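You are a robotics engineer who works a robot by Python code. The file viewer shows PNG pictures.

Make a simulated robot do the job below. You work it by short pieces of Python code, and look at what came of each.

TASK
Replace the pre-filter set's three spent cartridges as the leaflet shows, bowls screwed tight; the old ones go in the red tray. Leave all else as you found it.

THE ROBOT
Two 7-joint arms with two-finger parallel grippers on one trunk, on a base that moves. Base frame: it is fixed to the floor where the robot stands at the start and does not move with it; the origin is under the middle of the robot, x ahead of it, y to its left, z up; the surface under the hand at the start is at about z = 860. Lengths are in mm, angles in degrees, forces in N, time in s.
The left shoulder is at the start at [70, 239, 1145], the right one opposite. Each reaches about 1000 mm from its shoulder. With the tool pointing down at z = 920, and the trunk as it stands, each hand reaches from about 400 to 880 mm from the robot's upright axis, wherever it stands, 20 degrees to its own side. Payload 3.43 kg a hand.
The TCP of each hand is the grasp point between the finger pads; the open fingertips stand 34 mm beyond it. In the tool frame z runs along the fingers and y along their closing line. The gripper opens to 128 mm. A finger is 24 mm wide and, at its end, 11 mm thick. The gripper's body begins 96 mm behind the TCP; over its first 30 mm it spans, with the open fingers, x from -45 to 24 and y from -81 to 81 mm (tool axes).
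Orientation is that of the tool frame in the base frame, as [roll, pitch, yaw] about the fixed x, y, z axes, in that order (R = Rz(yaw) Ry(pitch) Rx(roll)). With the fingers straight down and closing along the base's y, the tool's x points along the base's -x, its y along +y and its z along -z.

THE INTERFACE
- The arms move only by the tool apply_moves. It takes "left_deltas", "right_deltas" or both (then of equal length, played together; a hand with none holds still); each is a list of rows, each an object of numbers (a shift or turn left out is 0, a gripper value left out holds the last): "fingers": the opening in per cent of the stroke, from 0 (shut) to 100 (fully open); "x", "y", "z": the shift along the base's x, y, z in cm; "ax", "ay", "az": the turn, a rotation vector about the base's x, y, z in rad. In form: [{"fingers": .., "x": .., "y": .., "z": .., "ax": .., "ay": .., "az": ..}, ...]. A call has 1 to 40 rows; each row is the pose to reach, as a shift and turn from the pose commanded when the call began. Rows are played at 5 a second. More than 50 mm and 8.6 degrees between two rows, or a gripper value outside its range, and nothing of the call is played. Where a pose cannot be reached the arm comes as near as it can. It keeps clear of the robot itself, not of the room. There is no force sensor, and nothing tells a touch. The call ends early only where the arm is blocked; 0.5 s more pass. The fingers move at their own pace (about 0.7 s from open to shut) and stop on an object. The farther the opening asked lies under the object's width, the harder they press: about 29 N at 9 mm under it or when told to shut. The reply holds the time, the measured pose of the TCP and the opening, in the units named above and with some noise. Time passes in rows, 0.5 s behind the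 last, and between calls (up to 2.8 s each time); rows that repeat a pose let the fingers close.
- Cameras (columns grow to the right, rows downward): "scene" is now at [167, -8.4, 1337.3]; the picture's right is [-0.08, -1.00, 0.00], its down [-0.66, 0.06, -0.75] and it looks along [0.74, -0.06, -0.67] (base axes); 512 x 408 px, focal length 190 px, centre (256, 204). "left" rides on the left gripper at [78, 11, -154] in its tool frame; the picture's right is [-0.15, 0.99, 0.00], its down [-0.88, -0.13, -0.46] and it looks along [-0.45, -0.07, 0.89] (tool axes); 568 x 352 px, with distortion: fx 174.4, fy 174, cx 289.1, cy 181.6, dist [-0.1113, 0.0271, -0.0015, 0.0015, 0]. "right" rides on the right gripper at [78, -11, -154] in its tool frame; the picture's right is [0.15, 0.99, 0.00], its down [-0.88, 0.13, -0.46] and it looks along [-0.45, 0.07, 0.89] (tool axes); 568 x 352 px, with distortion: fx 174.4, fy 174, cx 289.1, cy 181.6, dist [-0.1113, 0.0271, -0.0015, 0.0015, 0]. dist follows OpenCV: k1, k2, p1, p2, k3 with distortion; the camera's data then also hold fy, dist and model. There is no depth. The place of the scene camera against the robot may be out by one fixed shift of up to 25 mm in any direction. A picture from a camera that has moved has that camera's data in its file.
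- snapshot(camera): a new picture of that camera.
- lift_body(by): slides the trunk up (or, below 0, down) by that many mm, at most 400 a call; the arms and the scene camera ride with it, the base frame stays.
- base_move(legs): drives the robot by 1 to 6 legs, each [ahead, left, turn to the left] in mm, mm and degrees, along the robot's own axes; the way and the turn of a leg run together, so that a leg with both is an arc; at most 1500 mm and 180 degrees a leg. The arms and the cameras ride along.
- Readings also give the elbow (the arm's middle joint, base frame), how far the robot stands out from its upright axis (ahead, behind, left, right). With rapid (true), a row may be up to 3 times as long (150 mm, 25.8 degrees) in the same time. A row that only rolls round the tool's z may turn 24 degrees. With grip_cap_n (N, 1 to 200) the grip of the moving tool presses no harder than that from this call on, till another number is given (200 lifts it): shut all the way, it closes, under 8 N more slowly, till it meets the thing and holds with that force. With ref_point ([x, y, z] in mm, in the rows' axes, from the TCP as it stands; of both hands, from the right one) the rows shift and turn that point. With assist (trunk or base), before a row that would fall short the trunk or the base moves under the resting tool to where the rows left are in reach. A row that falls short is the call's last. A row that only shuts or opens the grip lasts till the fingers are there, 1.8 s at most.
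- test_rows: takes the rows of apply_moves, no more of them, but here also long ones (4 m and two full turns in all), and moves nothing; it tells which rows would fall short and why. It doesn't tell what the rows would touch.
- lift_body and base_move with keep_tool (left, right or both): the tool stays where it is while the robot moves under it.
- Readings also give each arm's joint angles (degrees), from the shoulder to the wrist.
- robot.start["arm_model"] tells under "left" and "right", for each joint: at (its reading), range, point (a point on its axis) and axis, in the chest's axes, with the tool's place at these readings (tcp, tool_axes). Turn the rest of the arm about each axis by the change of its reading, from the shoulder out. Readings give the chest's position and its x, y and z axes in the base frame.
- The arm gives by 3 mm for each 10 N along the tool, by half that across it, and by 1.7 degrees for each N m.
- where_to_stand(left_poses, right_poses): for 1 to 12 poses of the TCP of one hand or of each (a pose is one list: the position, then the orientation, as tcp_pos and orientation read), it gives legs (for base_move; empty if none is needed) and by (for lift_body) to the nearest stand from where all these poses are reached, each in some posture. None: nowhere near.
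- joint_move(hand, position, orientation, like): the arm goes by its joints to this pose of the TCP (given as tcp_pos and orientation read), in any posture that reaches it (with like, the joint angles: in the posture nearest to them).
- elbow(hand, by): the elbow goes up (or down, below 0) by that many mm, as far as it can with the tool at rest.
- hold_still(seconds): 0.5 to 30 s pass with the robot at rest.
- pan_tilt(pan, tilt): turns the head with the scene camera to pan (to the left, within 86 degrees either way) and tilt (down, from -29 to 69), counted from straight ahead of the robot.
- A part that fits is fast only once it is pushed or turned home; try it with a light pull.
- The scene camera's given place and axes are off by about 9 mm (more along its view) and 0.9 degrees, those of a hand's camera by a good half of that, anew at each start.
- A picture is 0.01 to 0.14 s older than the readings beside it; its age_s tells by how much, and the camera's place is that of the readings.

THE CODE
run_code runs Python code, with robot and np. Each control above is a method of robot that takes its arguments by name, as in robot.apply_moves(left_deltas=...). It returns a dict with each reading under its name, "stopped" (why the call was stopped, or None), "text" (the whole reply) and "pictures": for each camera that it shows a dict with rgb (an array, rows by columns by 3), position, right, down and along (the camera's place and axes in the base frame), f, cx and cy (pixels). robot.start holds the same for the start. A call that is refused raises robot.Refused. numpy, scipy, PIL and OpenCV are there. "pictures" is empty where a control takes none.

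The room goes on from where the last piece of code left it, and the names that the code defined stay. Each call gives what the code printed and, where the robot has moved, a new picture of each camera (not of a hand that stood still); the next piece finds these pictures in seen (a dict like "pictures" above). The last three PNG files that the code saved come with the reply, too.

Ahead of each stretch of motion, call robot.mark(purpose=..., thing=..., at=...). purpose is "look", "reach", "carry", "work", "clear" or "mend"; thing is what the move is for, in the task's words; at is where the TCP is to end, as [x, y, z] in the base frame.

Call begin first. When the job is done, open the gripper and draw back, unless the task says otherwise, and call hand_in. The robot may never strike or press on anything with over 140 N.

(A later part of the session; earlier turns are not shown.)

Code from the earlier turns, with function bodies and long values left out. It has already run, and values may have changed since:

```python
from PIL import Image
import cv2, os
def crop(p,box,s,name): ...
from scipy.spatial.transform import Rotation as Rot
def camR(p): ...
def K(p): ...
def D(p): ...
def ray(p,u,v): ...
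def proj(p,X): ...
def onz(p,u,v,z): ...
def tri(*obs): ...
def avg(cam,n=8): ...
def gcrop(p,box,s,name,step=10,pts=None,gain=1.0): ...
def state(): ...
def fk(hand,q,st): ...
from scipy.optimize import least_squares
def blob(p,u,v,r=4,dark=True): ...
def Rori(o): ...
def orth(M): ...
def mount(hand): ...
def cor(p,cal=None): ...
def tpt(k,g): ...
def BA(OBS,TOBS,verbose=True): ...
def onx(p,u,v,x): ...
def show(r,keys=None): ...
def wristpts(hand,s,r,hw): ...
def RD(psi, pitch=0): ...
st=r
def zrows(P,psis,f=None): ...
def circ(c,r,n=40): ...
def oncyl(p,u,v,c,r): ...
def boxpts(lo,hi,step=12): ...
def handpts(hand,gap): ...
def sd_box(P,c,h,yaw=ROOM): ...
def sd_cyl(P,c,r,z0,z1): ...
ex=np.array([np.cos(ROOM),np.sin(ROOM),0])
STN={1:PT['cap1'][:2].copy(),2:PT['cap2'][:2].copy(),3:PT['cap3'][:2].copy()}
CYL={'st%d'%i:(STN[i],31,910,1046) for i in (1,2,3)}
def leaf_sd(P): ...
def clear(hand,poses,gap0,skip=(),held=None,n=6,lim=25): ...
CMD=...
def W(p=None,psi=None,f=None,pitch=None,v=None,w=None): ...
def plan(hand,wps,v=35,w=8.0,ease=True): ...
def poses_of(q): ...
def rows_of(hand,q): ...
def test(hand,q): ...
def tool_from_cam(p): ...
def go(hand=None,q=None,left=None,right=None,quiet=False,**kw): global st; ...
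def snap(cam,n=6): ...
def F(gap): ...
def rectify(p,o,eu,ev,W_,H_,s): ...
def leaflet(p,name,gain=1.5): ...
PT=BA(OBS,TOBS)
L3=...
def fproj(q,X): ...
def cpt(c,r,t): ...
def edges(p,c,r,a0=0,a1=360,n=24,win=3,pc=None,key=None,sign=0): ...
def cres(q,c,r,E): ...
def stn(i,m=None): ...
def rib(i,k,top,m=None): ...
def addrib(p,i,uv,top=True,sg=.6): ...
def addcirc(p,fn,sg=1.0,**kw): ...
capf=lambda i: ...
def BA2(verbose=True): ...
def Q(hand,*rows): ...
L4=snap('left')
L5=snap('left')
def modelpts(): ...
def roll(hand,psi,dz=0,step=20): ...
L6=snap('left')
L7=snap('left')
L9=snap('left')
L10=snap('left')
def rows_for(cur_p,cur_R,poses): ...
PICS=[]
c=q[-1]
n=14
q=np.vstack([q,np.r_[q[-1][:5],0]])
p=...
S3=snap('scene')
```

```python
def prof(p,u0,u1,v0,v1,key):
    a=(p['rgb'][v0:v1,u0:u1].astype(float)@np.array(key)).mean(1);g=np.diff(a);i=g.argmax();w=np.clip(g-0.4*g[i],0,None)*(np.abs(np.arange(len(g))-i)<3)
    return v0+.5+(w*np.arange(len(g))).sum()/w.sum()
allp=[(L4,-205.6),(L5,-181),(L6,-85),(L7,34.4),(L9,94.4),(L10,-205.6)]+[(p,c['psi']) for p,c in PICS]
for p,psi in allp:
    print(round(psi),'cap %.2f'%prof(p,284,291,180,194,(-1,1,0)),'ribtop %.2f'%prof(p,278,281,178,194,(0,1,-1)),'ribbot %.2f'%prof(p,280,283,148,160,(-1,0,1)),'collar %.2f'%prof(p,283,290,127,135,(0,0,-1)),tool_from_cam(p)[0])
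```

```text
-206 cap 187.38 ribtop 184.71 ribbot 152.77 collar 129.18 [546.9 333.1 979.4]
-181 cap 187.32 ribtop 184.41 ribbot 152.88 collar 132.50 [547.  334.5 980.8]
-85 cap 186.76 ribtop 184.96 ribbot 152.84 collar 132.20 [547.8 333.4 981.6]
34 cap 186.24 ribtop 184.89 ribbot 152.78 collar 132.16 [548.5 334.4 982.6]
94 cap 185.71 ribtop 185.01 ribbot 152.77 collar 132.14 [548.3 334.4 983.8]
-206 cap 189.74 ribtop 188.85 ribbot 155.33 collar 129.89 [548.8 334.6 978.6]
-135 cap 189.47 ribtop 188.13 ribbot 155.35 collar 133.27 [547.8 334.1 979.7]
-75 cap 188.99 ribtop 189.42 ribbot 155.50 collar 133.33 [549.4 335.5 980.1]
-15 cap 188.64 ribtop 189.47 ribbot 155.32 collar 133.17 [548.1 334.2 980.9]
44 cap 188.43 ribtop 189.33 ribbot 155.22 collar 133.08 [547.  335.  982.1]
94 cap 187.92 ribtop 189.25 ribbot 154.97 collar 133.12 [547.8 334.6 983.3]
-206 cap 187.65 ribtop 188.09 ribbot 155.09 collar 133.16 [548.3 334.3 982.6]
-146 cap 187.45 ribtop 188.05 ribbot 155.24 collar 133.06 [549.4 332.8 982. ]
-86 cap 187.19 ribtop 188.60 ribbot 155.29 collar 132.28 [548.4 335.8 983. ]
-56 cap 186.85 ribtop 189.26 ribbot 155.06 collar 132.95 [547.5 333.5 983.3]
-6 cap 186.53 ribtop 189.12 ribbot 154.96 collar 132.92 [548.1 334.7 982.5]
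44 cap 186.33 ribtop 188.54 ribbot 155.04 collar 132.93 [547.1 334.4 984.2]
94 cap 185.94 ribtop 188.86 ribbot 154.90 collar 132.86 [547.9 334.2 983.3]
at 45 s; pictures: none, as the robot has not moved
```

```python
def rewind(hand,psi,z,gap=76,close=True):
    q=Q(hand,dict(z=z,f=F(gap)));c=q[-1];n=int(np.ceil(abs(psi-c[3])/23))
    q=np.vstack([q,[np.r_[c[:3],c[3]+(psi-c[3])*k/n,0,c[5]] for k in range(1,n+1)]])
    return np.vstack([q,np.r_[q[-1][:5],0]]) if close else q
robot.mark(purpose='work',thing='unscrew left bowl (fourth stroke)',at=[548,334,989])
r=go('left',np.vstack([Q('left',dict(z=985.6)),rewind('left',-205.6,985.6)]))
p=snap('left');PICS.append((p,dict(CMD['left'])));v0=prof(p,284,291,178,194,(-1,1,0));print(tool_from_cam(p)[0],v0)
for psi,dz in ((-145.6,3.2),(-85.6,0.5),(-45.6,0.3),(-5.6,0.3),(44.4,.4),(94.4,.4)):
    r=go('left',roll('left',psi,dz))
    p=snap('left');PICS.append((p,dict(CMD['left'])));zz=tool_from_cam(p)[0];v=prof(p,284,291,176,194,(-1,1,0));ex_=v0-(psi+205.6)/300*1.8;print(zz,v,ex_)
    if v<ex_-0.8: print('free?');break
gcrop(p,(200,90,380,250),6,'a.png',gain=1.3,pts=fproj(cor(p),modelpts()))
```

```text
left t 49.4 cmd [548.3 334.5 985.6] -205.6 err [1.3 0.  0.6] [0.22, 0.23, -0.3] camerr None gap 57.5 q [85.3, 37.0, -100.0, 111.1, 81.8, -79.6, -130.8] elbow [428.4, 645.4, 1291.6]
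[548.  334.1 986.1] 185.4609375
left t 50.6 cmd [548.3 334.5 988.8] -145.6 err [ 1.2  0.4 -2.1] [-0.09, 0.3, 0.2] camerr None gap 57.5 q [82.7, 37.5, -96.8, 111.3, 80.5, -81.6, -70.7] elbow [429.1, 645.9, 1279.0]
[548.  333.4 985.6] 185.28134110787173 185.1009375
left t 51.8 cmd [548.3 334.5 989.3] -85.6 err [ 0.8  0.4 -2.7] [-0.21, 0.08, -0.1] camerr None gap 57.5 q [80.2, 37.9, -93.2, 111.4, 79.3, -83.9, -11.6] elbow [421.4, 648.3, 1264.8]
[548.5 334.6 985.5] 184.80633802816902 184.7409375
left t 52.7 cmd [548.3 334.5 989.6] -45.6 err [ 0.6  0.2 -2.7] [-0.21, -0.21, 0.0] camerr None gap 57.5 q [78.9, 38.0, -91.1, 111.8, 78.7, -85.6, 28.6] elbow [420.2, 648.7, 1252.7]
[549.  335.8 987.9] 184.6103896103896 184.5009375
left t 53.7 cmd [548.3 334.5 989.9] -5.6 err [0.2 0.2 0. ] [-0.11, -0.09, 0.1] camerr None gap 57.5 q [76.5, 37.9, -87.4, 111.6, 77.6, -88.3, 68.1] elbow [419.4, 650.0, 1244.4]
[550.9 334.6 988.9] 181.87551867219918 184.2609375
free?
at 54 s; pictures: scene, left, a.png
```

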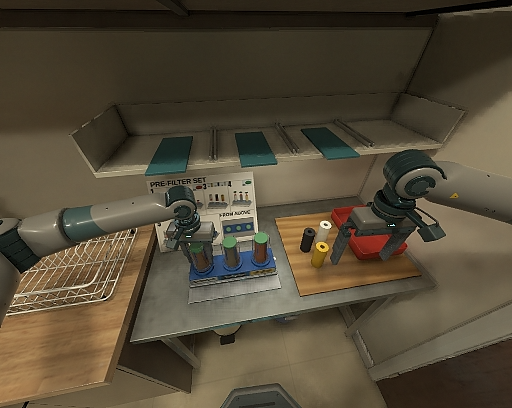

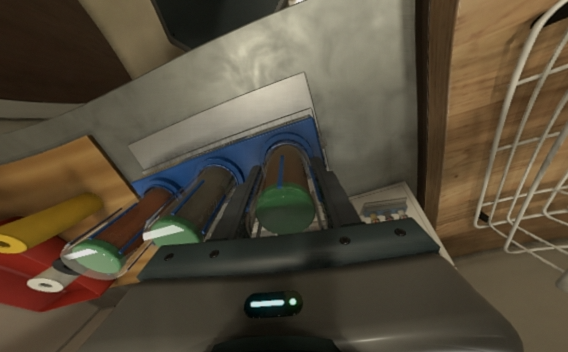

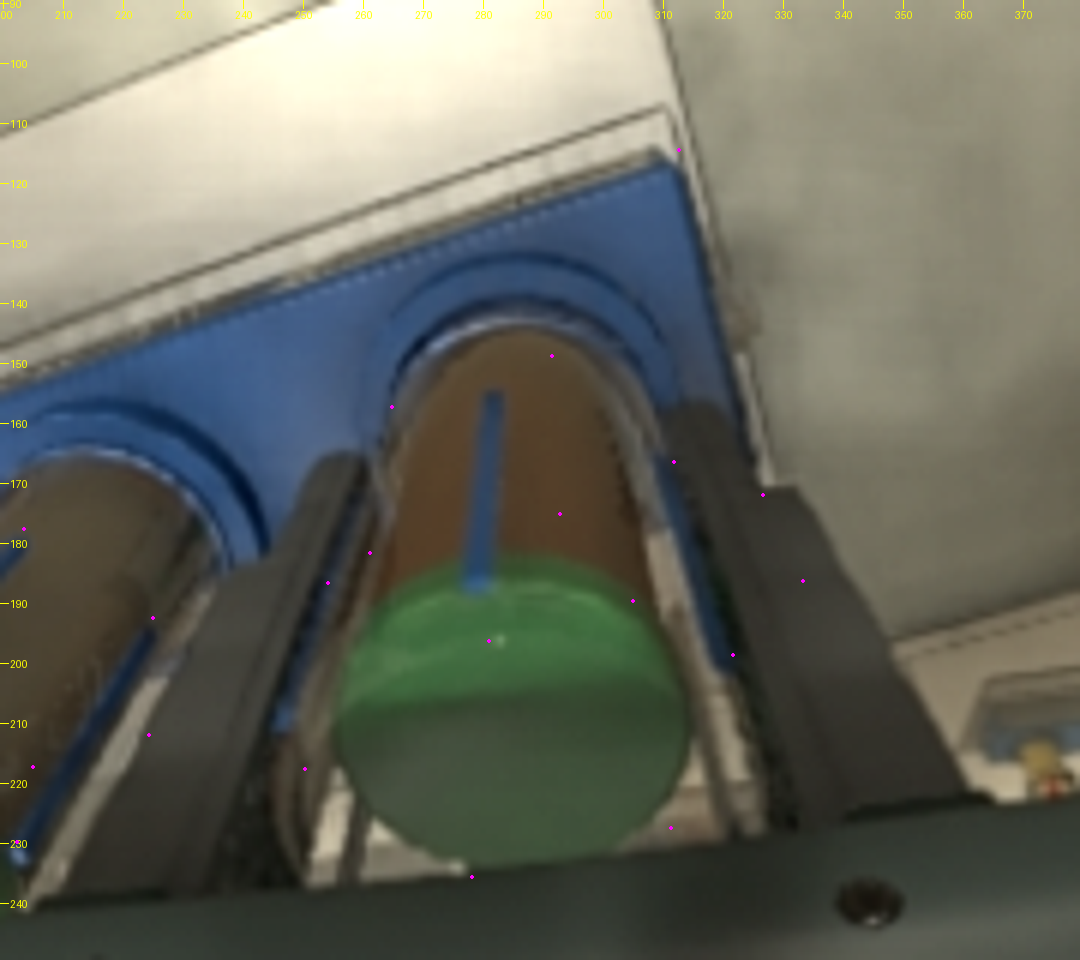

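```python
REL={1:dict(psi=-25.6,z=987.)}
robot.mark(purpose='carry',thing='left bowl (off the cartridge and onto the table)',at=[440,465,932])
q=plan('left',[W([548.0,334.5,1122],4.4)],v=28)
print(len(q),clear('left',poses_of(q),58,skip=('st1',)),test('left',q))
r=go('left',q)
L11=snap('left');S4=snap('scene')
gcrop(L11,(200,90,380,250),6,'a.png',gain=1.3,pts=fproj(cor(L11),modelpts()))
gcrop(S4,(165,190,290,300),9,'b.png',gain=1.3)
```

```text
6 {('wrist', 'teal1'): (9.2, 2)} every row is in reach
left t 55.4 cmd [ 548.   334.5 1122. ] 4.4 err [-1.5  0.2 -0.7] [-0.18, -0.21, 0.1] camerr None gap 57.5 q [87.4, 38.1, -81.3, 114.0, 90.6, -97.0, 80.2] elbow [425.1, 652.8, 1318.8]
at 55 s; pictures: scene, left, a.png, b.png
```

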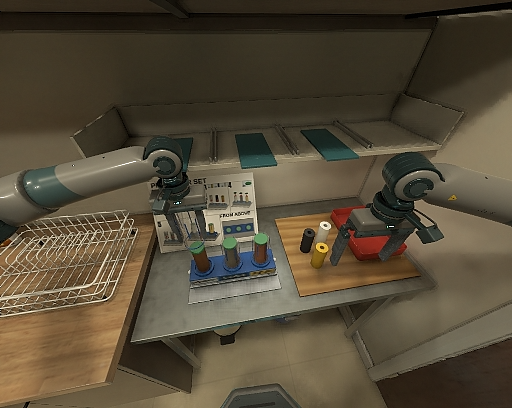

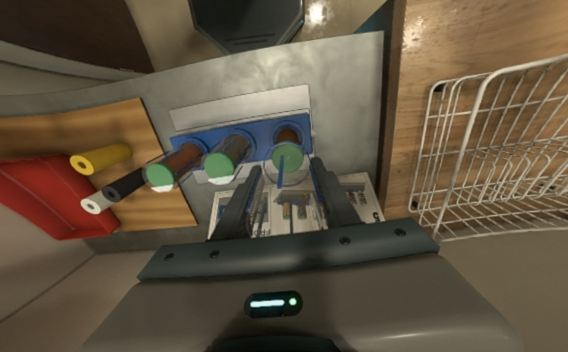

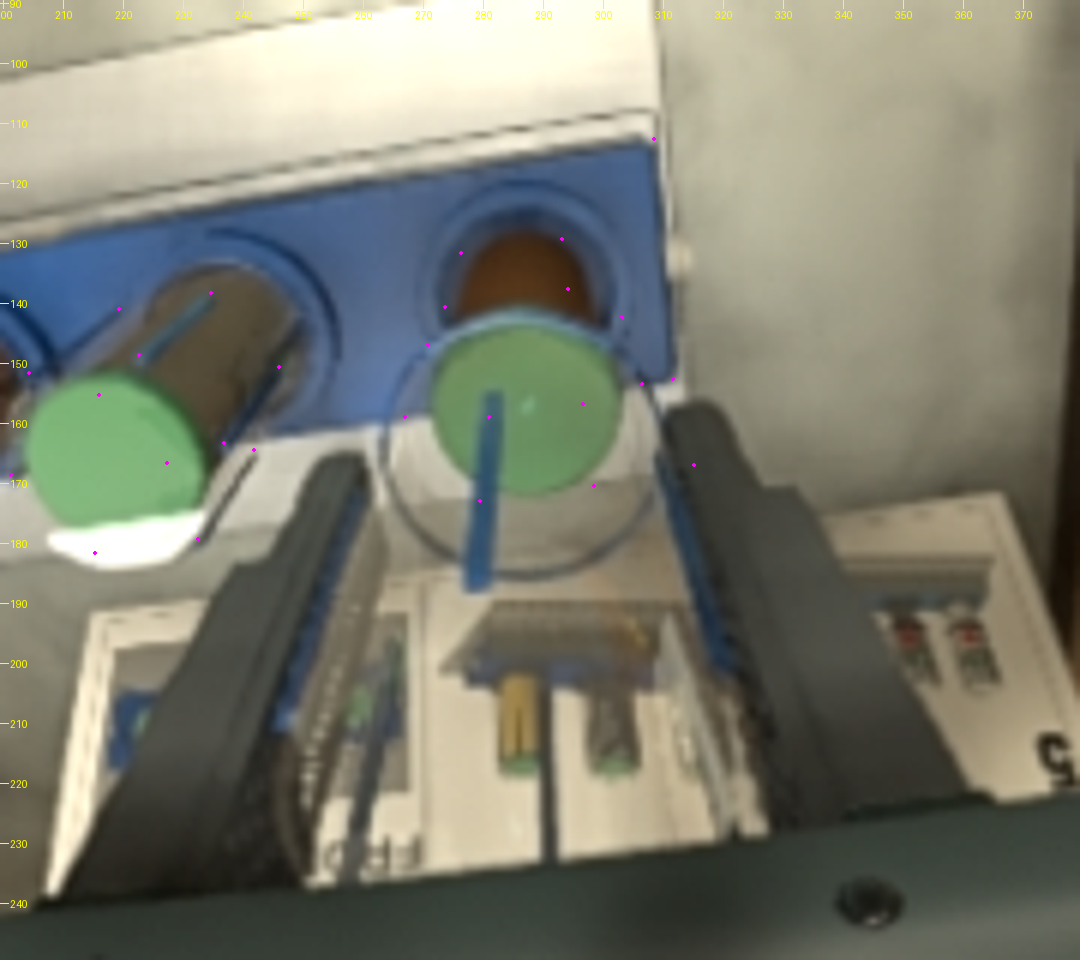

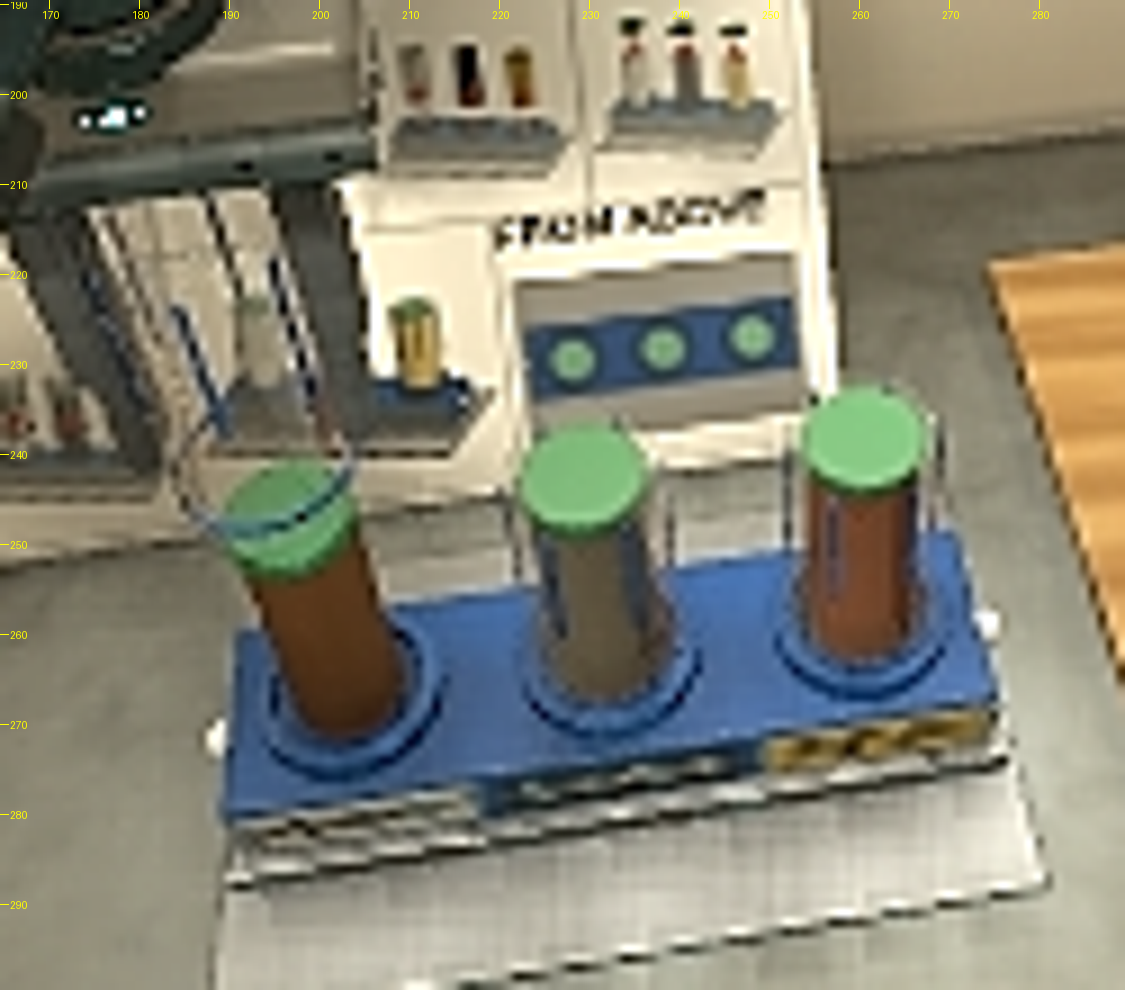

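```python
def camfrom(hand,p,R,pic):
    t,Mx=mount(hand);q=dict(pic);q['position']=np.array(p)+R@t;q['right'],q['down'],q['along']=Mx@R.T;return cor(q)
def toolcam(pic):
    return camfrom(pic['cam'],np.zeros(3),np.diag([-1.,1,-1]),pic)   # frame: TCP origin, psi=0, z up
Tc=toolcam(L11)
ringpts=[(286.5,141.5),(263.3,163),(287,185.3),(270.5,178.5),(305,177.5),(302.5,146.5),(271,147.5),(310,160)]
def fitc(q,pts,x0,fix=None):
    def f(x):
        c=np.array([x[0],x[1],x[2]]);P_=np.array([onz(q,u,v,c[2]) for u,v in pts]);return np.linalg.norm(P_[:,:2]-c[:2],axis=1)-x[3]
    s=least_squares(lambda x:np.r_[f(x),(x[fix[0]]-fix[1])*100],x0);return s.x,np.abs(s.fun).max()
for rr in (29,30,31,32): print(rr,fitc(Tc,ringpts,[0,0,-60,30],(3,rr)))
S4c=cor(S4)
for rr in (30,31):
  for zz in (1050,1055,1060,1065):
    u=fproj(S4c,circ([547,334.6,zz],rr,90));print(rr,zz,u[:,1].max().round(1),u[:,0].min().round(1),u[:,0].max().round(1))
gcrop(L11,(255,125,320,195),16,'a.png',gain=1.3)
gcrop(S4,(178,225,212,262),28,'b.png',gain=1.3)
im=Image.open('b.png')
a=PT['leafBL'];b=PT['leafTR'];ey=np.array([-ex[1],ex[0],0]);up=(b-a)-((b-a)@ey)*ey;L_=np.linalg.norm(up);up/=L_
Image.fromarray(rectify(cor(L6),a+up*150-ey*40,-ey,-up,140,130,9)).save('c.png')
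```

```text
29 (array([ -2.4,   0.8, -44.9,  29. ]), np.float64(0.33156070202060306))
30 (array([  0.3,   0.4, -51.8,  30. ]), np.float64(0.3429938538104693))
31 (array([  3. ,  -0.1, -58.7,  31. ]), np.float64(0.3544269792312207))
32 (array([  5.7,  -0.5, -65.7,  32. ]), np.float64(0.36586007100946816))
30 1050 252.6 186.0 205.4
30 1055 251.7 185.6 205.1
30 1060 250.7 185.2 204.8
30 1065 249.7 184.8 204.5
31 1050 252.9 185.7 205.7
31 1055 251.9 185.3 205.4
31 1060 251.0 184.9 205.1
31 1065 250.0 184.5 204.8
at 55 s; pictures: a.png, b.png, c.png
```

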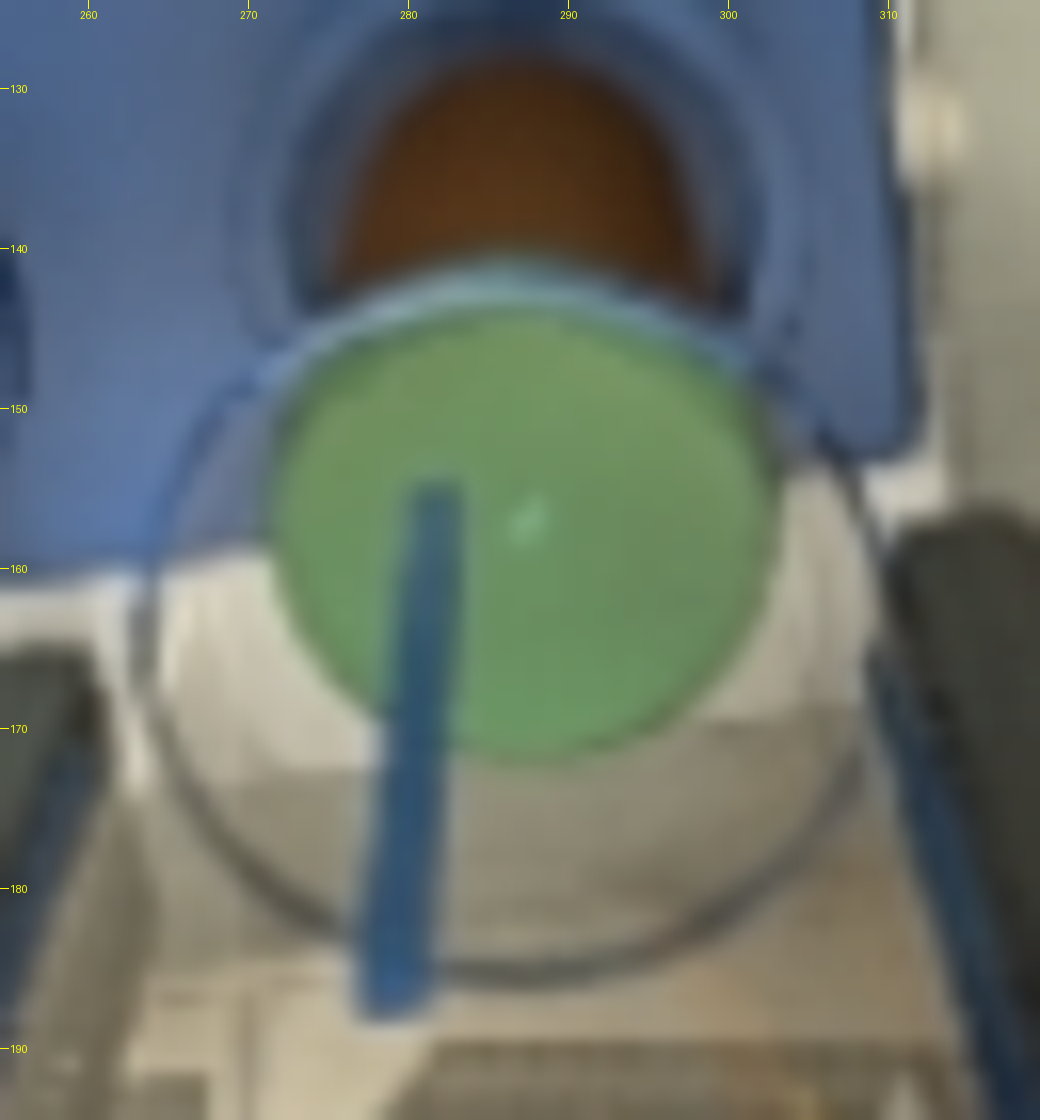

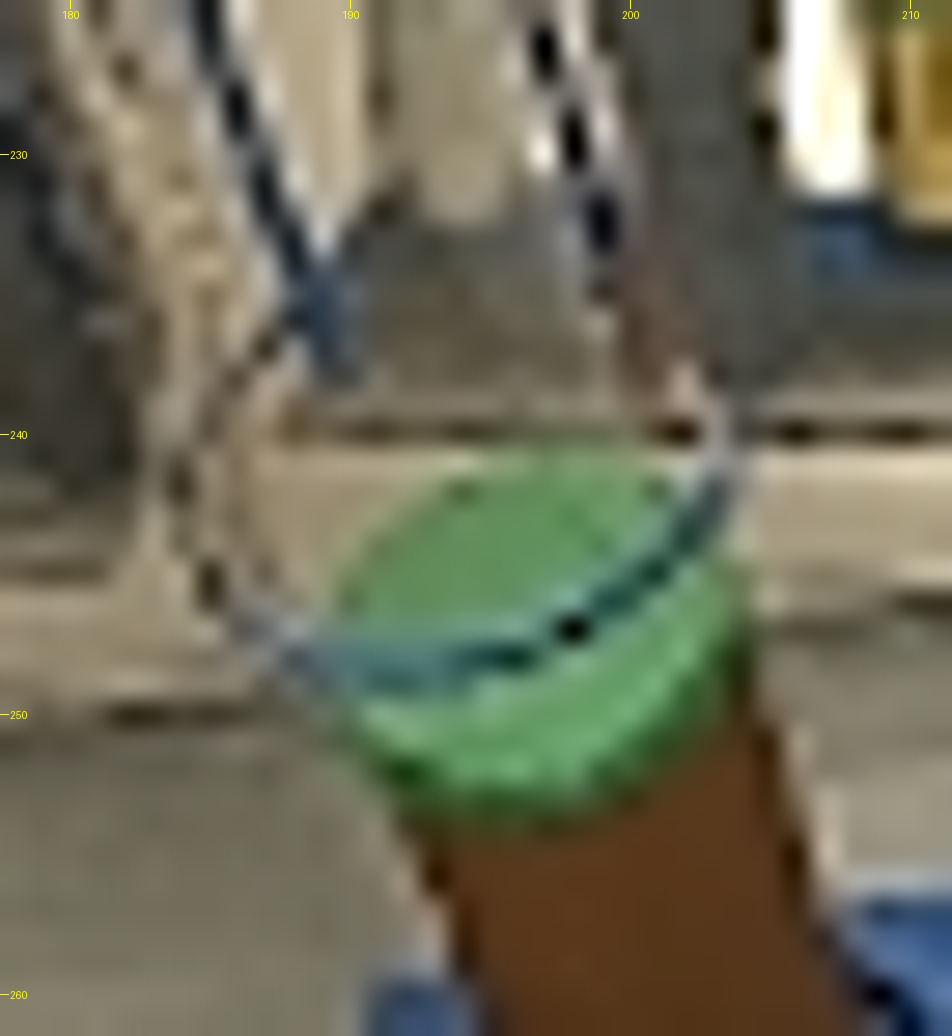

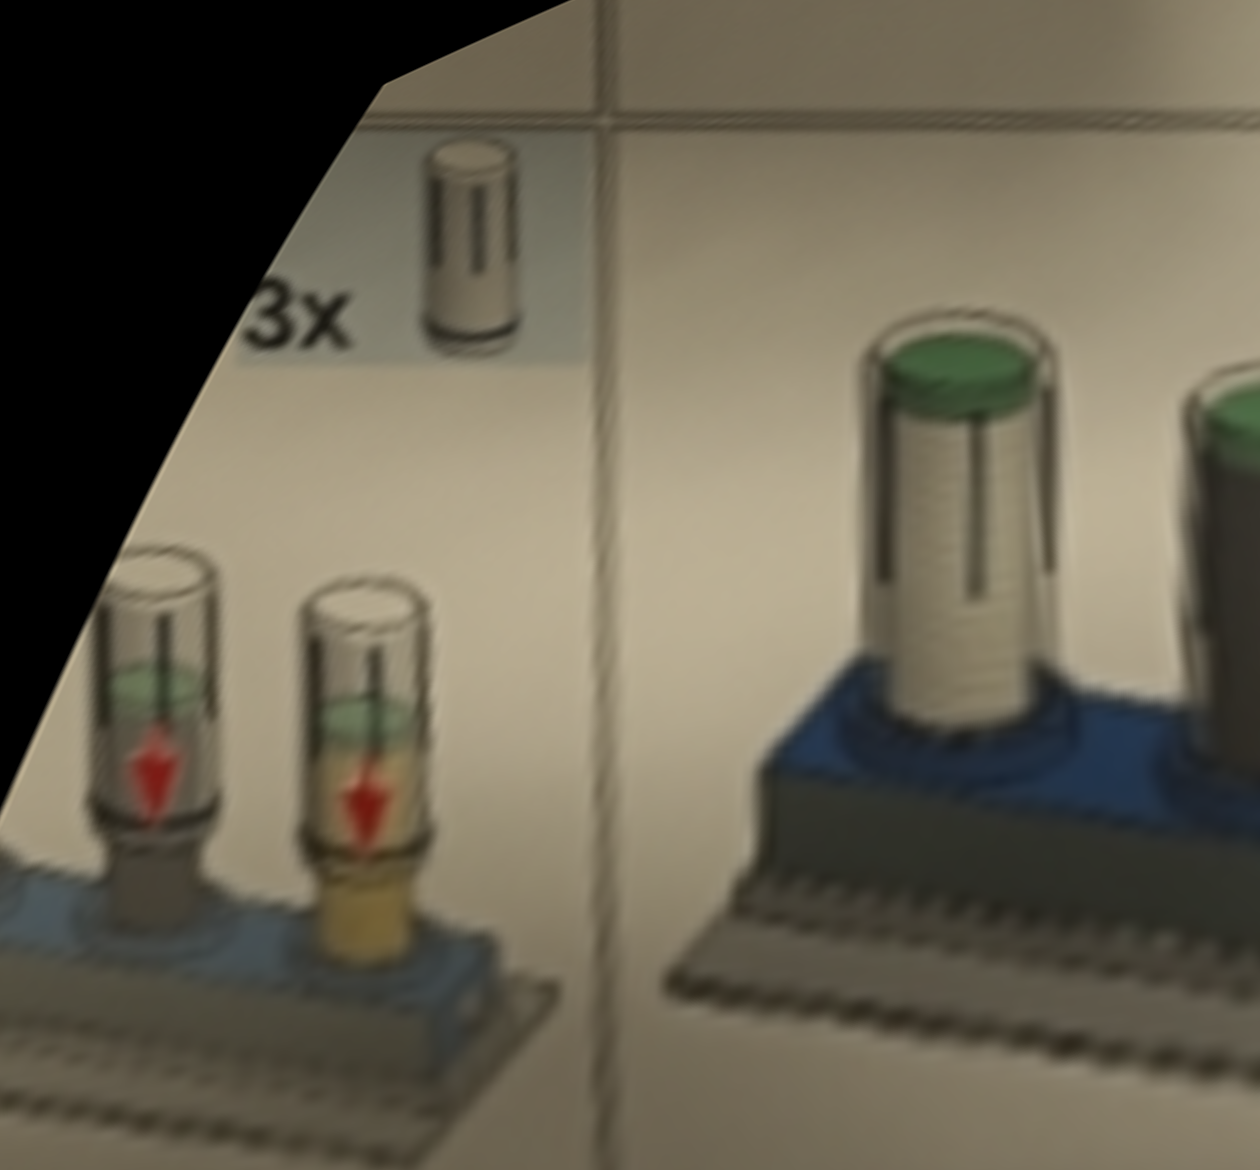

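```python
PARK={1:np.array([555.,476.]),2:np.array([477.,470.]),3:np.array([402.,464.])}
def cylpts(r,z0,z1):
    t=np.linspace(0,2*np.pi,20,endpoint=False);return np.vstack([np.c_[r*np.cos(t),r*np.sin(t),0*t+z] for z in np.linspace(z0,z1,8)])
BOWL=cylpts(30,-68,67)
CYL['st1']=(STN[1],23,910,1038)
q=plan('left',[W([538,385,1122]),W([540,455,1070]),W([*PARK[1],985]),W([*PARK[1],934],v=22)])
print(len(q),clear('left',poses_of(q),58,held=BOWL),test('left',q))
r=go('left',q)
L12=snap('left');S5=snap('scene')
gcrop(L12,(200,90,380,250),6,'a.png',gain=1.3)
gcrop(S5,(120,215,220,310),10,'b.png',gain=1.3,pts=fproj(cor(S5),circ([*PARK[1],860],29)))
```

```text
10 {('held', 'st1'): (17.0, 1), ('wrist', 'teal1'): (20.6, 5), ('wrist', 'shelf'): (24.7, 6), ('held', 'table'): (7.0, 9)} every row is in reach
left t 58.0 cmd [555. 476. 934.] 4.4 err [-1.5  1.1 -1.8] [0.29, 0.12, 0.1] camerr None gap 57.5 q [70.2, 52.6, -87.6, 107.8, 74.2, -81.2, 60.5] elbow [338.1, 734.1, 1229.4]
at 58 s; pictures: scene, left, a.png, b.png
```

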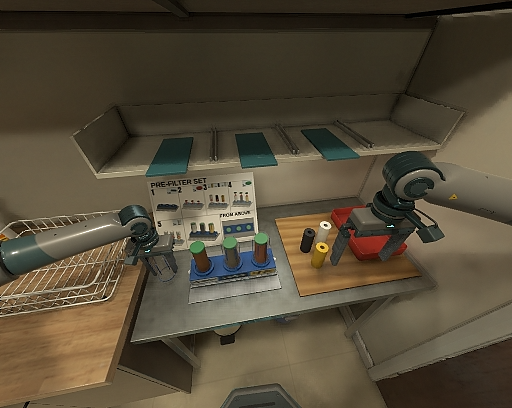

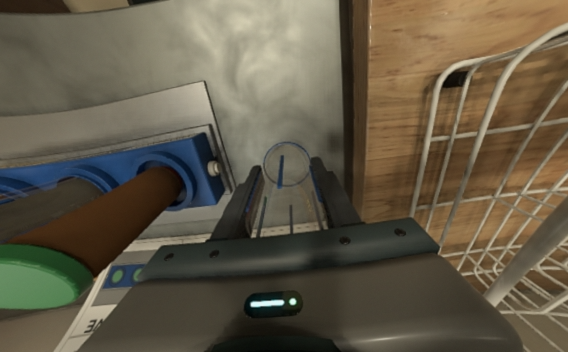

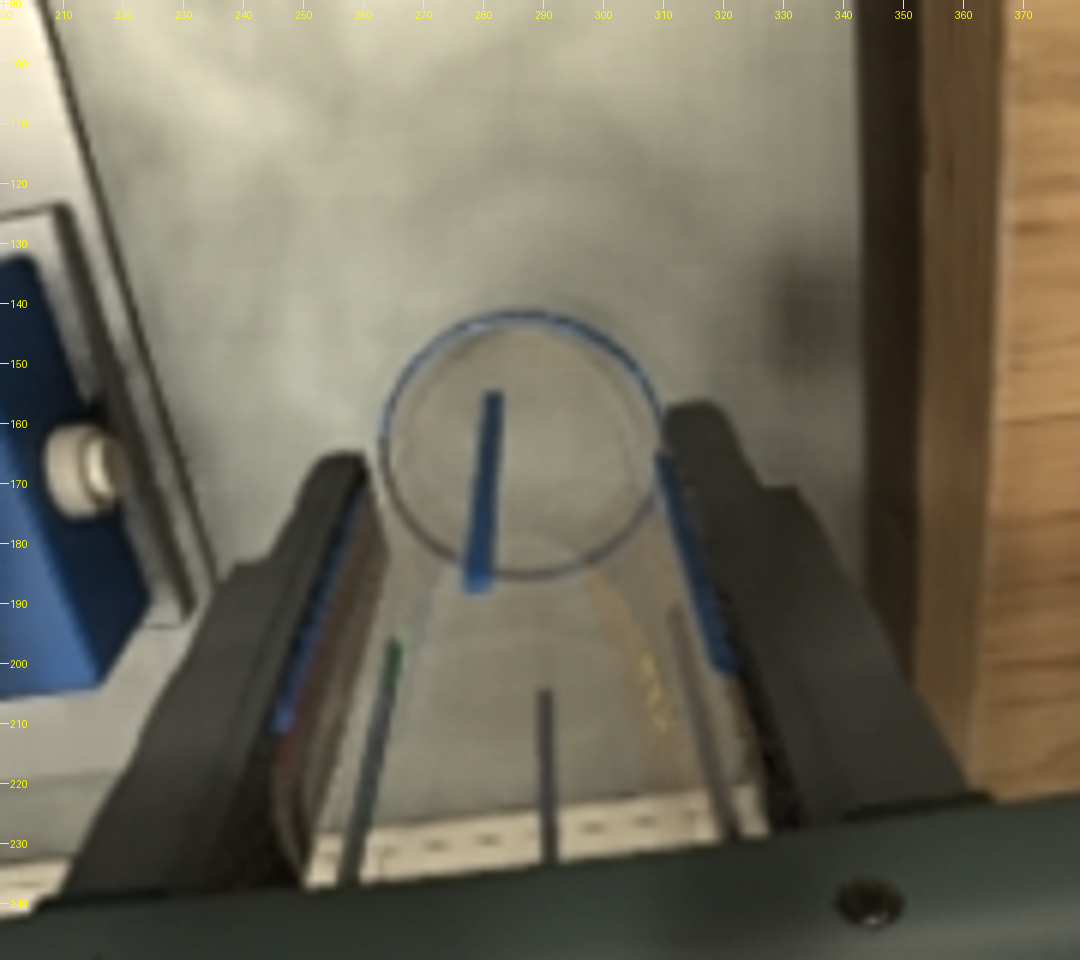

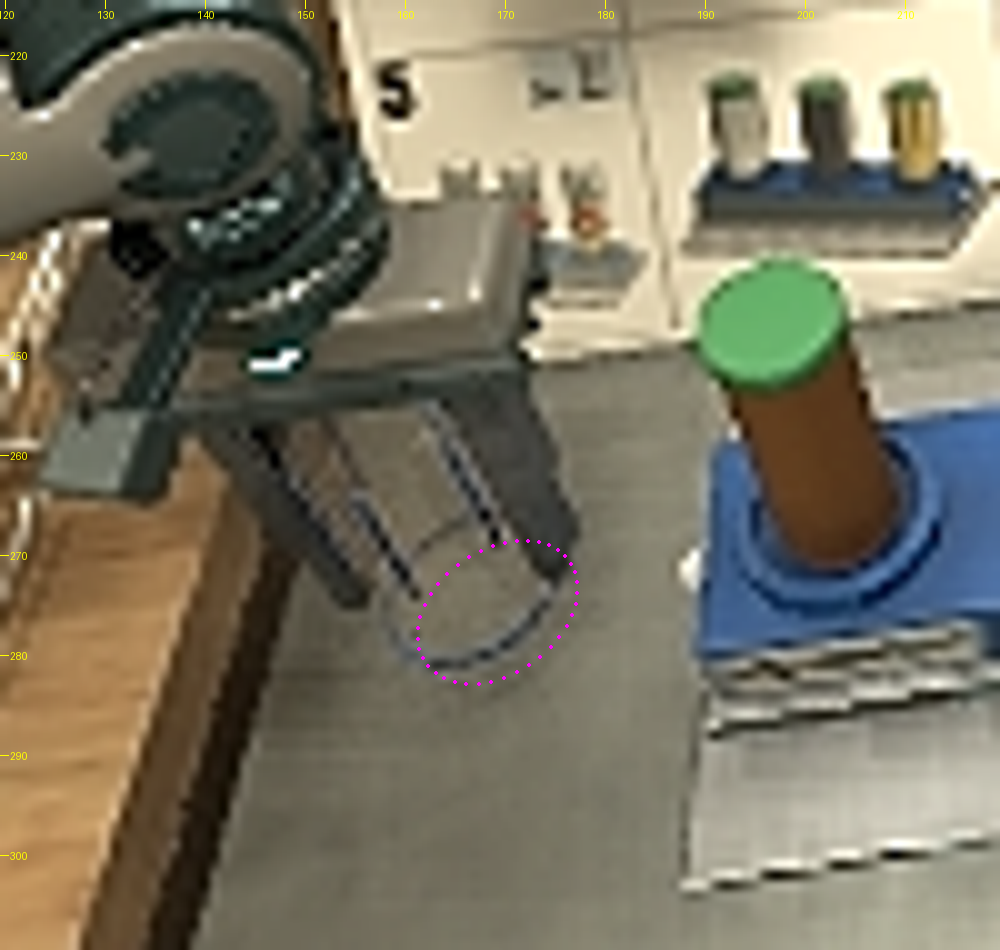

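```python
def zread(hand):
    p=snap(hand,1);return (tool_from_cam(p)[0][2]+st[hand+'_tcp_pos'][2])/2
r=go('left',Q('left',dict(z=929),dict(z=925.5)));print(zread('left'))
if zread('left')<925.5: r=go('left',Q('left',dict(z=922)));print(zread('left'))
```

```text
left t 58.7 cmd [555.  476.  925.5] 4.4 err [0.3 1.4 0. ] [0.29, 0.12, 0.2] camerr None gap 57.5 q [69.6, 52.3, -87.8, 107.1, 73.7, -80.5, 60.3] elbow [338.9, 732.5, 1228.2]
925.2180229949779
left t 59.1 cmd [555. 476. 922.] 4.4 err [-0.2  1.2  1.1] [0.19, 0.12, 0.2] camerr None gap 57.5 q [69.3, 52.2, -87.8, 106.8, 73.4, -80.2, 60.2] elbow [337.1, 732.7, 1230.9]
922.525688894765
at 59 s; pictures: scene, left
```

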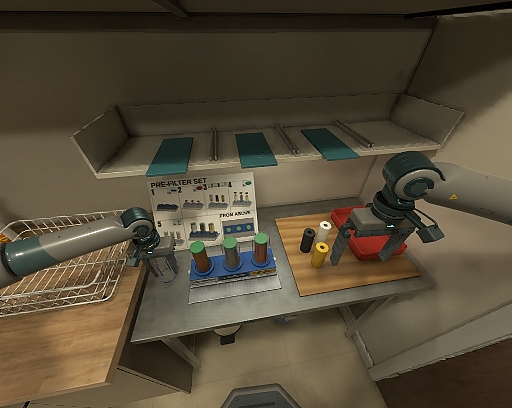

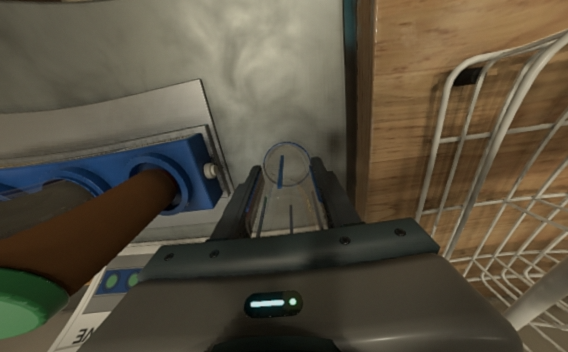

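```python
def flow(p1,p2,box):
    g=[cv2.cvtColor(p['rgb'],cv2.COLOR_RGB2GRAY).astype(np.float32)[box[1]:box[3],box[0]:box[2]] for p in (p1,p2)]
    Wm=np.eye(2,3,dtype=np.float32);cc,Wm=cv2.findTransformECC(g[0],g[1],Wm,cv2.MOTION_TRANSLATION,(3,200,1e-6),None,1);return np.round(Wm[:,2],2).tolist()
La=snap('left')
r=go('left',Q('left',dict(z=919.5)));print(zread('left'))
Lb=snap('left')
print(flow(L12,La,(40,250,110,340)),flow(La,Lb,(40,250,110,340)),flow(La,Lb,(430,50,520,120)),flow(La,Lb,(265,135,310,190)))
```

```text
left t 59.8 cmd [555.  476.  919.5] 4.4 err [-0.6  1.3  3.4] [-0.08, -0.31, 0.1] camerr None gap 57.5 q [69.1, 52.3, -87.7, 106.9, 73.2, -79.9, 60.2] elbow [338.9, 733.0, 1225.9]
922.7462925635443
[-9.40999984741211, 8.239999771118164] [1.4800000190734863, -1.0099999904632568] [1.1699999570846558, 0.2800000011920929] [-0.019999999552965164, -0.029999999329447746]
at 60 s; pictures: scene
```

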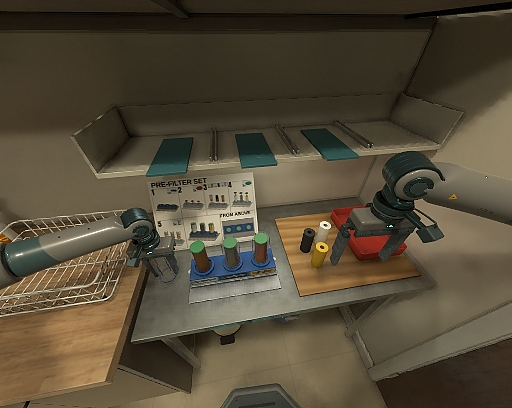

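```python
BP={1:dict(xy=np.array([554.6,477.2]),z=922.7,psi=4.4)}
robot.mark(purpose='clear',thing='left bowl',at=[555,476,1035])
r=go('left',Q('left',dict(z=922.5),dict(f=F(80))))
CYL['pk1']=(BP[1]['xy'],31,857,993)
robot.mark(purpose='reach',thing='middle bowl',at=[556,230,985])
c=STN[2]
q=plan('left',[W([554,476,1000]),W([535,470,1040],-8),W([452,370,1045],-85,F(88)),W([455,240,1040],-160),W([505,227,1025],-176),W([c[0]+.5,c[1]-.6,1005],-182),W([c[0]+.5,c[1]-.6,985.5],-205.6,F(78))])
print(len(q),clear('left',poses_of(q),80),test('left',q))
```

```text
left t 60.8 cmd [555.  476.  922.5] 4.4 err [ 0.2  1.4 -0.7] [-0.08, -0.31, 0.1] camerr None gap 79.6 q [69.1, 52.5, -87.7, 107.0, 73.1, -79.9, 60.2] elbow [337.9, 732.1, 1227.8]
31 {('finger', 'pk1'): (5.6, 3), ('wrist', 'shelf'): (23.6, 2), ('finger', 'st1'): (11.2, 16), ('finger', 'st2'): (7.7, 30), ('finger', 'st3'): (11.1, 27), ('body', 'st2'): (24.5, 30)} every row is in reach
at 61 s; pictures: scene, left
```

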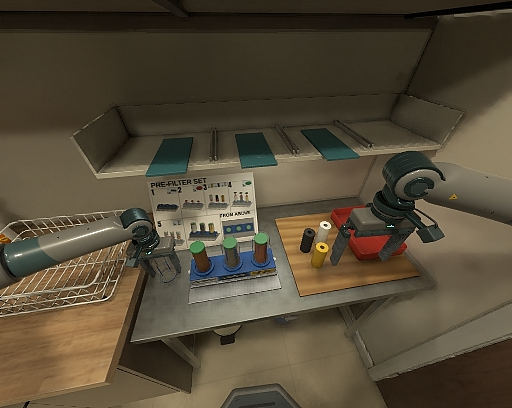

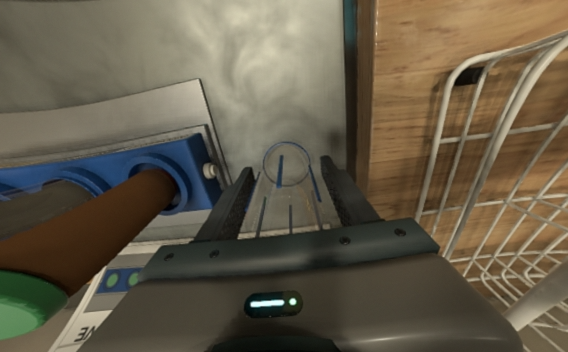

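```python
q=plan('left',[W([554.6,477,1030],f=F(86)),W([520,460,1055],-20),W([440,350,1050],-100),W([445,235,1040],-165),W([500,226,1025],-176,v=22),W([c[0]+.5,c[1]-.6,1005],-180,v=22),W([c[0]+.5,c[1]-.6,985.5],-205.6,F(78))])
print(len(q),clear('left',poses_of(q),80))
tt=test('left',q);print(tt)
if 'every' in tt:
    r=go('left',q)
    L13=snap('left');print(tool_from_cam(L13)[0])
    gcrop(L13,(150,60,420,250),5,'a.png',gain=1.3,pts=fproj(cor(L13),modelpts()))
    for k,p in (('L4',L3),('L13',L13)): print(k,prof(p,284,291,176,194,(-1,1,0)))
```

```text
35 {('finger', 'pk1'): (9.0, 0), ('wrist', 'shelf'): (20.1, 2), ('wrist', 'teal1'): (23.7, 3), ('finger', 'st2'): (7.7, 34), ('finger', 'st3'): (12.2, 29), ('finger', 'st1'): (21.6, 31), ('body', 'st2'): (24.5, 34)}
every row is in reach
left t 68.3 cmd [556.7 229.7 985.5] -205.6 err [-0.1 -0.7  0.9] [0.17, 0.36, 0.0] camerr None gap 78.5 q [81.7, 23.5, -94.9, 103.7, 80.7, -84.1, -124.6] elbow [472.1, 553.3, 1266.1]
[558.2 228.4 986. ]
L4 186.50894454382825
L13 188.5
at 68 s; pictures: scene, left, a.png
```

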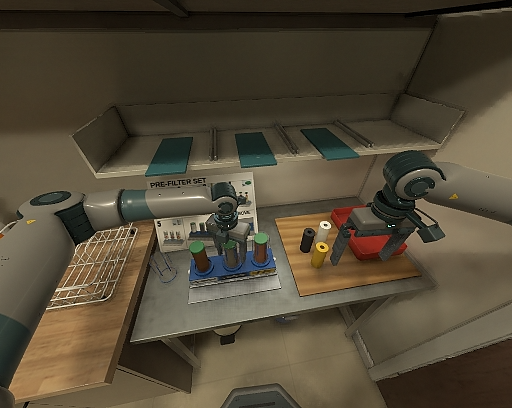

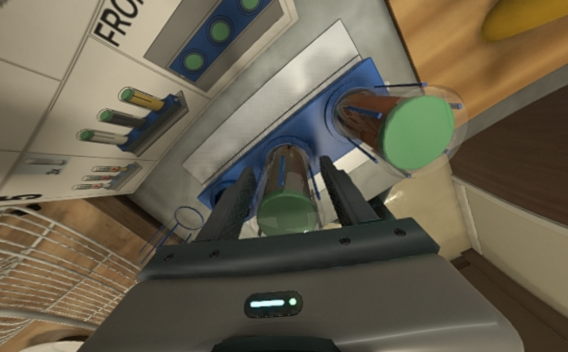

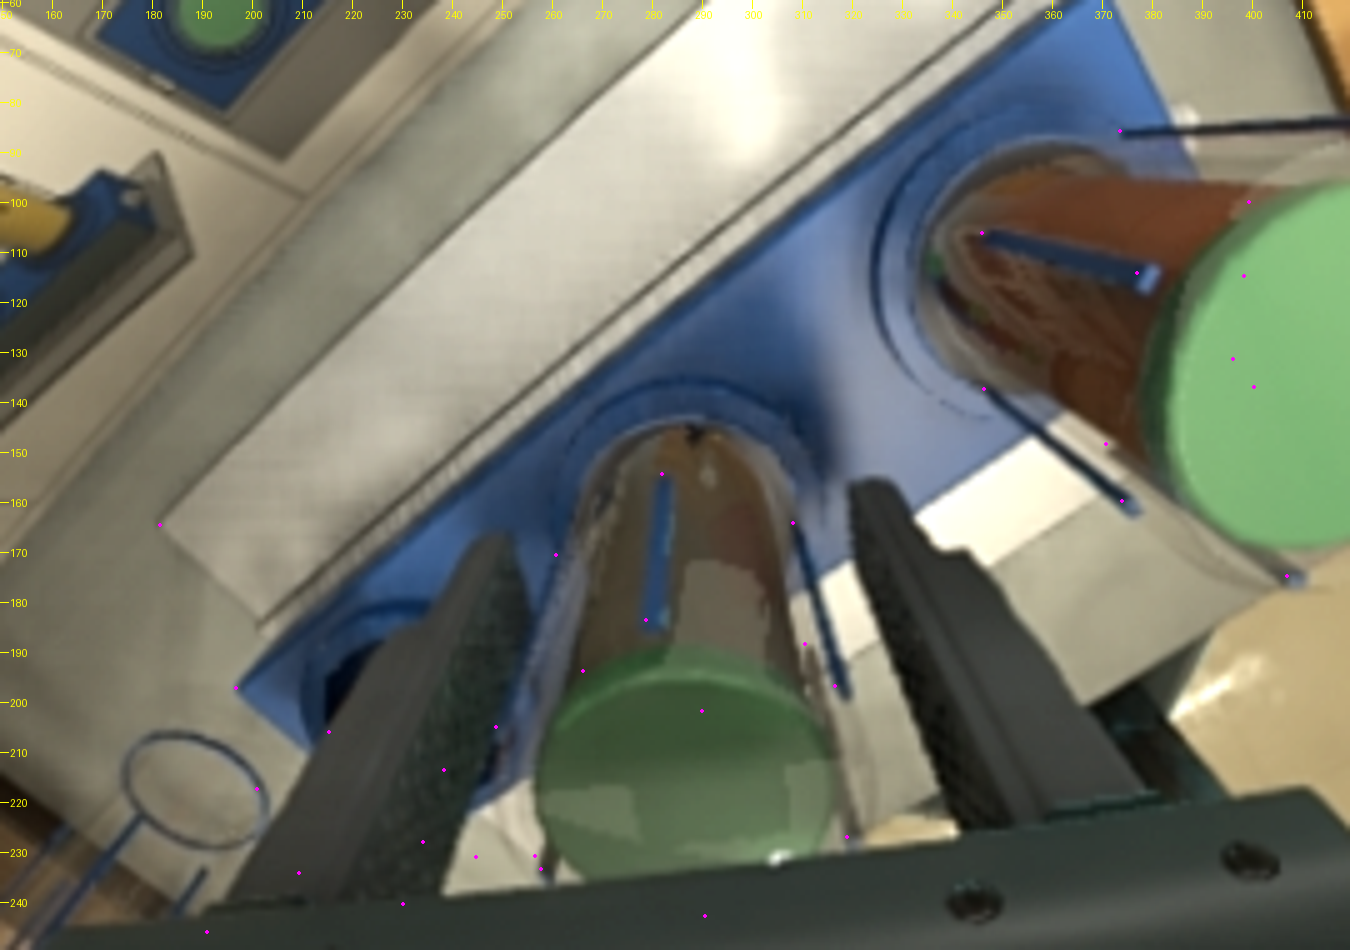

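```python
def pnp(pic,pts,allpts=None,verbose=True,srot=.15):
    """true TCP from picked image points (matched to nearest model point, or given with X)"""
    hand=pic['cam'];t0,R0_=tool_from_cam(pic);A=modelpts() if allpts is None else allpts
    q=cor(pic);pr=fproj(q,A);X=[];U=[]
    for e in pts:
        if len(e)==2 and np.ndim(e[0])==0: X.append(A[np.linalg.norm(pr-e,axis=1).argmin()]);U.append(e)
        else: X.append(e[0]);U.append(e[1])
    X=np.array(X);U=np.array(U,float)
    def f(x): return np.r_[(fproj(camfrom(hand,t0+x[:3],Rot.from_rotvec(np.radians(x[3:])).as_matrix()@R0_,pic),X)-U).ravel()/.5,x[:3]/3,x[3:]/srot]
    s=least_squares(f,np.zeros(6),loss='soft_l1')
    R=Rot.from_rotvec(np.radians(s.x[3:])).as_matrix()@R0_
    if verbose: print('true',t0+s.x[:3],'tilt',np.round(np.degrees(np.arcsin(R[:2,2])),2).tolist(),'rms',round(np.sqrt(np.mean(s.fun[:-6]**2))/2,2))
    return t0+s.x[:3],R
t,R=pnp(L13,[(282.3,154.7),(280.5,185),(308.5,164.5),(318.3,198.5),(346.5,106.3),(379.3,115),(373.5,86),(346.5,137.5),(375.8,161.3),(409,175.2),(181.5,164.3),(196.5,197.3)])
print(STN[2],CMD['left']['p'])
```

```text
true [558.8 228.9 985. ] tilt [-0.38, 0.32] rms 0.41
[556.2 230.3] [556.7 229.7 985.5]
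at 68 s; pictures: none, as the robot has not moved
```

```python
c=STN[2]
r=go('left',Q('left',dict(p=[c[0]-1.4,c[1]+.4,985.5],f=F(66)),dict(f=0)))
L14=snap('left');print(tool_from_cam(L14)[0],prof(L14,284,291,176,194,(-1,1,0)),prof(L14,280,283,148,160,(-1,0,1)))
robot.mark(purpose='work',thing='unscrew middle bowl',at=[556,230,988])
n=13
q=np.array([np.r_[c[0]-.7,c[1]+.2,985.5+2.3*k/n,-205.6+275.6*(k-.5)/(n-.5),0,0] for k in range(1,n+1)])
tt=test('left',q);print(tt)
if 'every' in tt:
    r=go('left',q)
    L15=snap('left');print(tool_from_cam(L15)[0],prof(L15,284,291,176,194,(-1,1,0)),prof(L15,280,283,148,160,(-1,0,1)))
    gcrop(L15,(150,60,420,250),5,'a.png',gain=1.3,pts=fproj(cor(L15),modelpts()))
```

```text
left t 69.3 cmd [554.8 230.7 985.5] -205.6 err [ 3.1 -0.9 -2. ] [0.18, 0.14, 0.2] camerr None gap 57.6 q [81.7, 23.8, -94.9, 104.3, 80.4, -84.0, -124.2] elbow [473.9, 556.6, 1264.0]
[558.5 229.6 985.6] 187.5662251655629 154.5
every row is in reach
left t 72.5 cmd [555.5 230.5 987.8] 70.0 err [-0.1 -2.3  0.2] [0.15, -0.16, -0.3] camerr None gap 57.6 q [65.2, 22.1, -72.4, 104.8, 68.9, -102.6, 146.4] elbow [444.7, 541.7, 1165.9]
[556.3 226.8 987.7] 186.0 154.13736263736263
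at 73 s; pictures: scene, left, a.png
```

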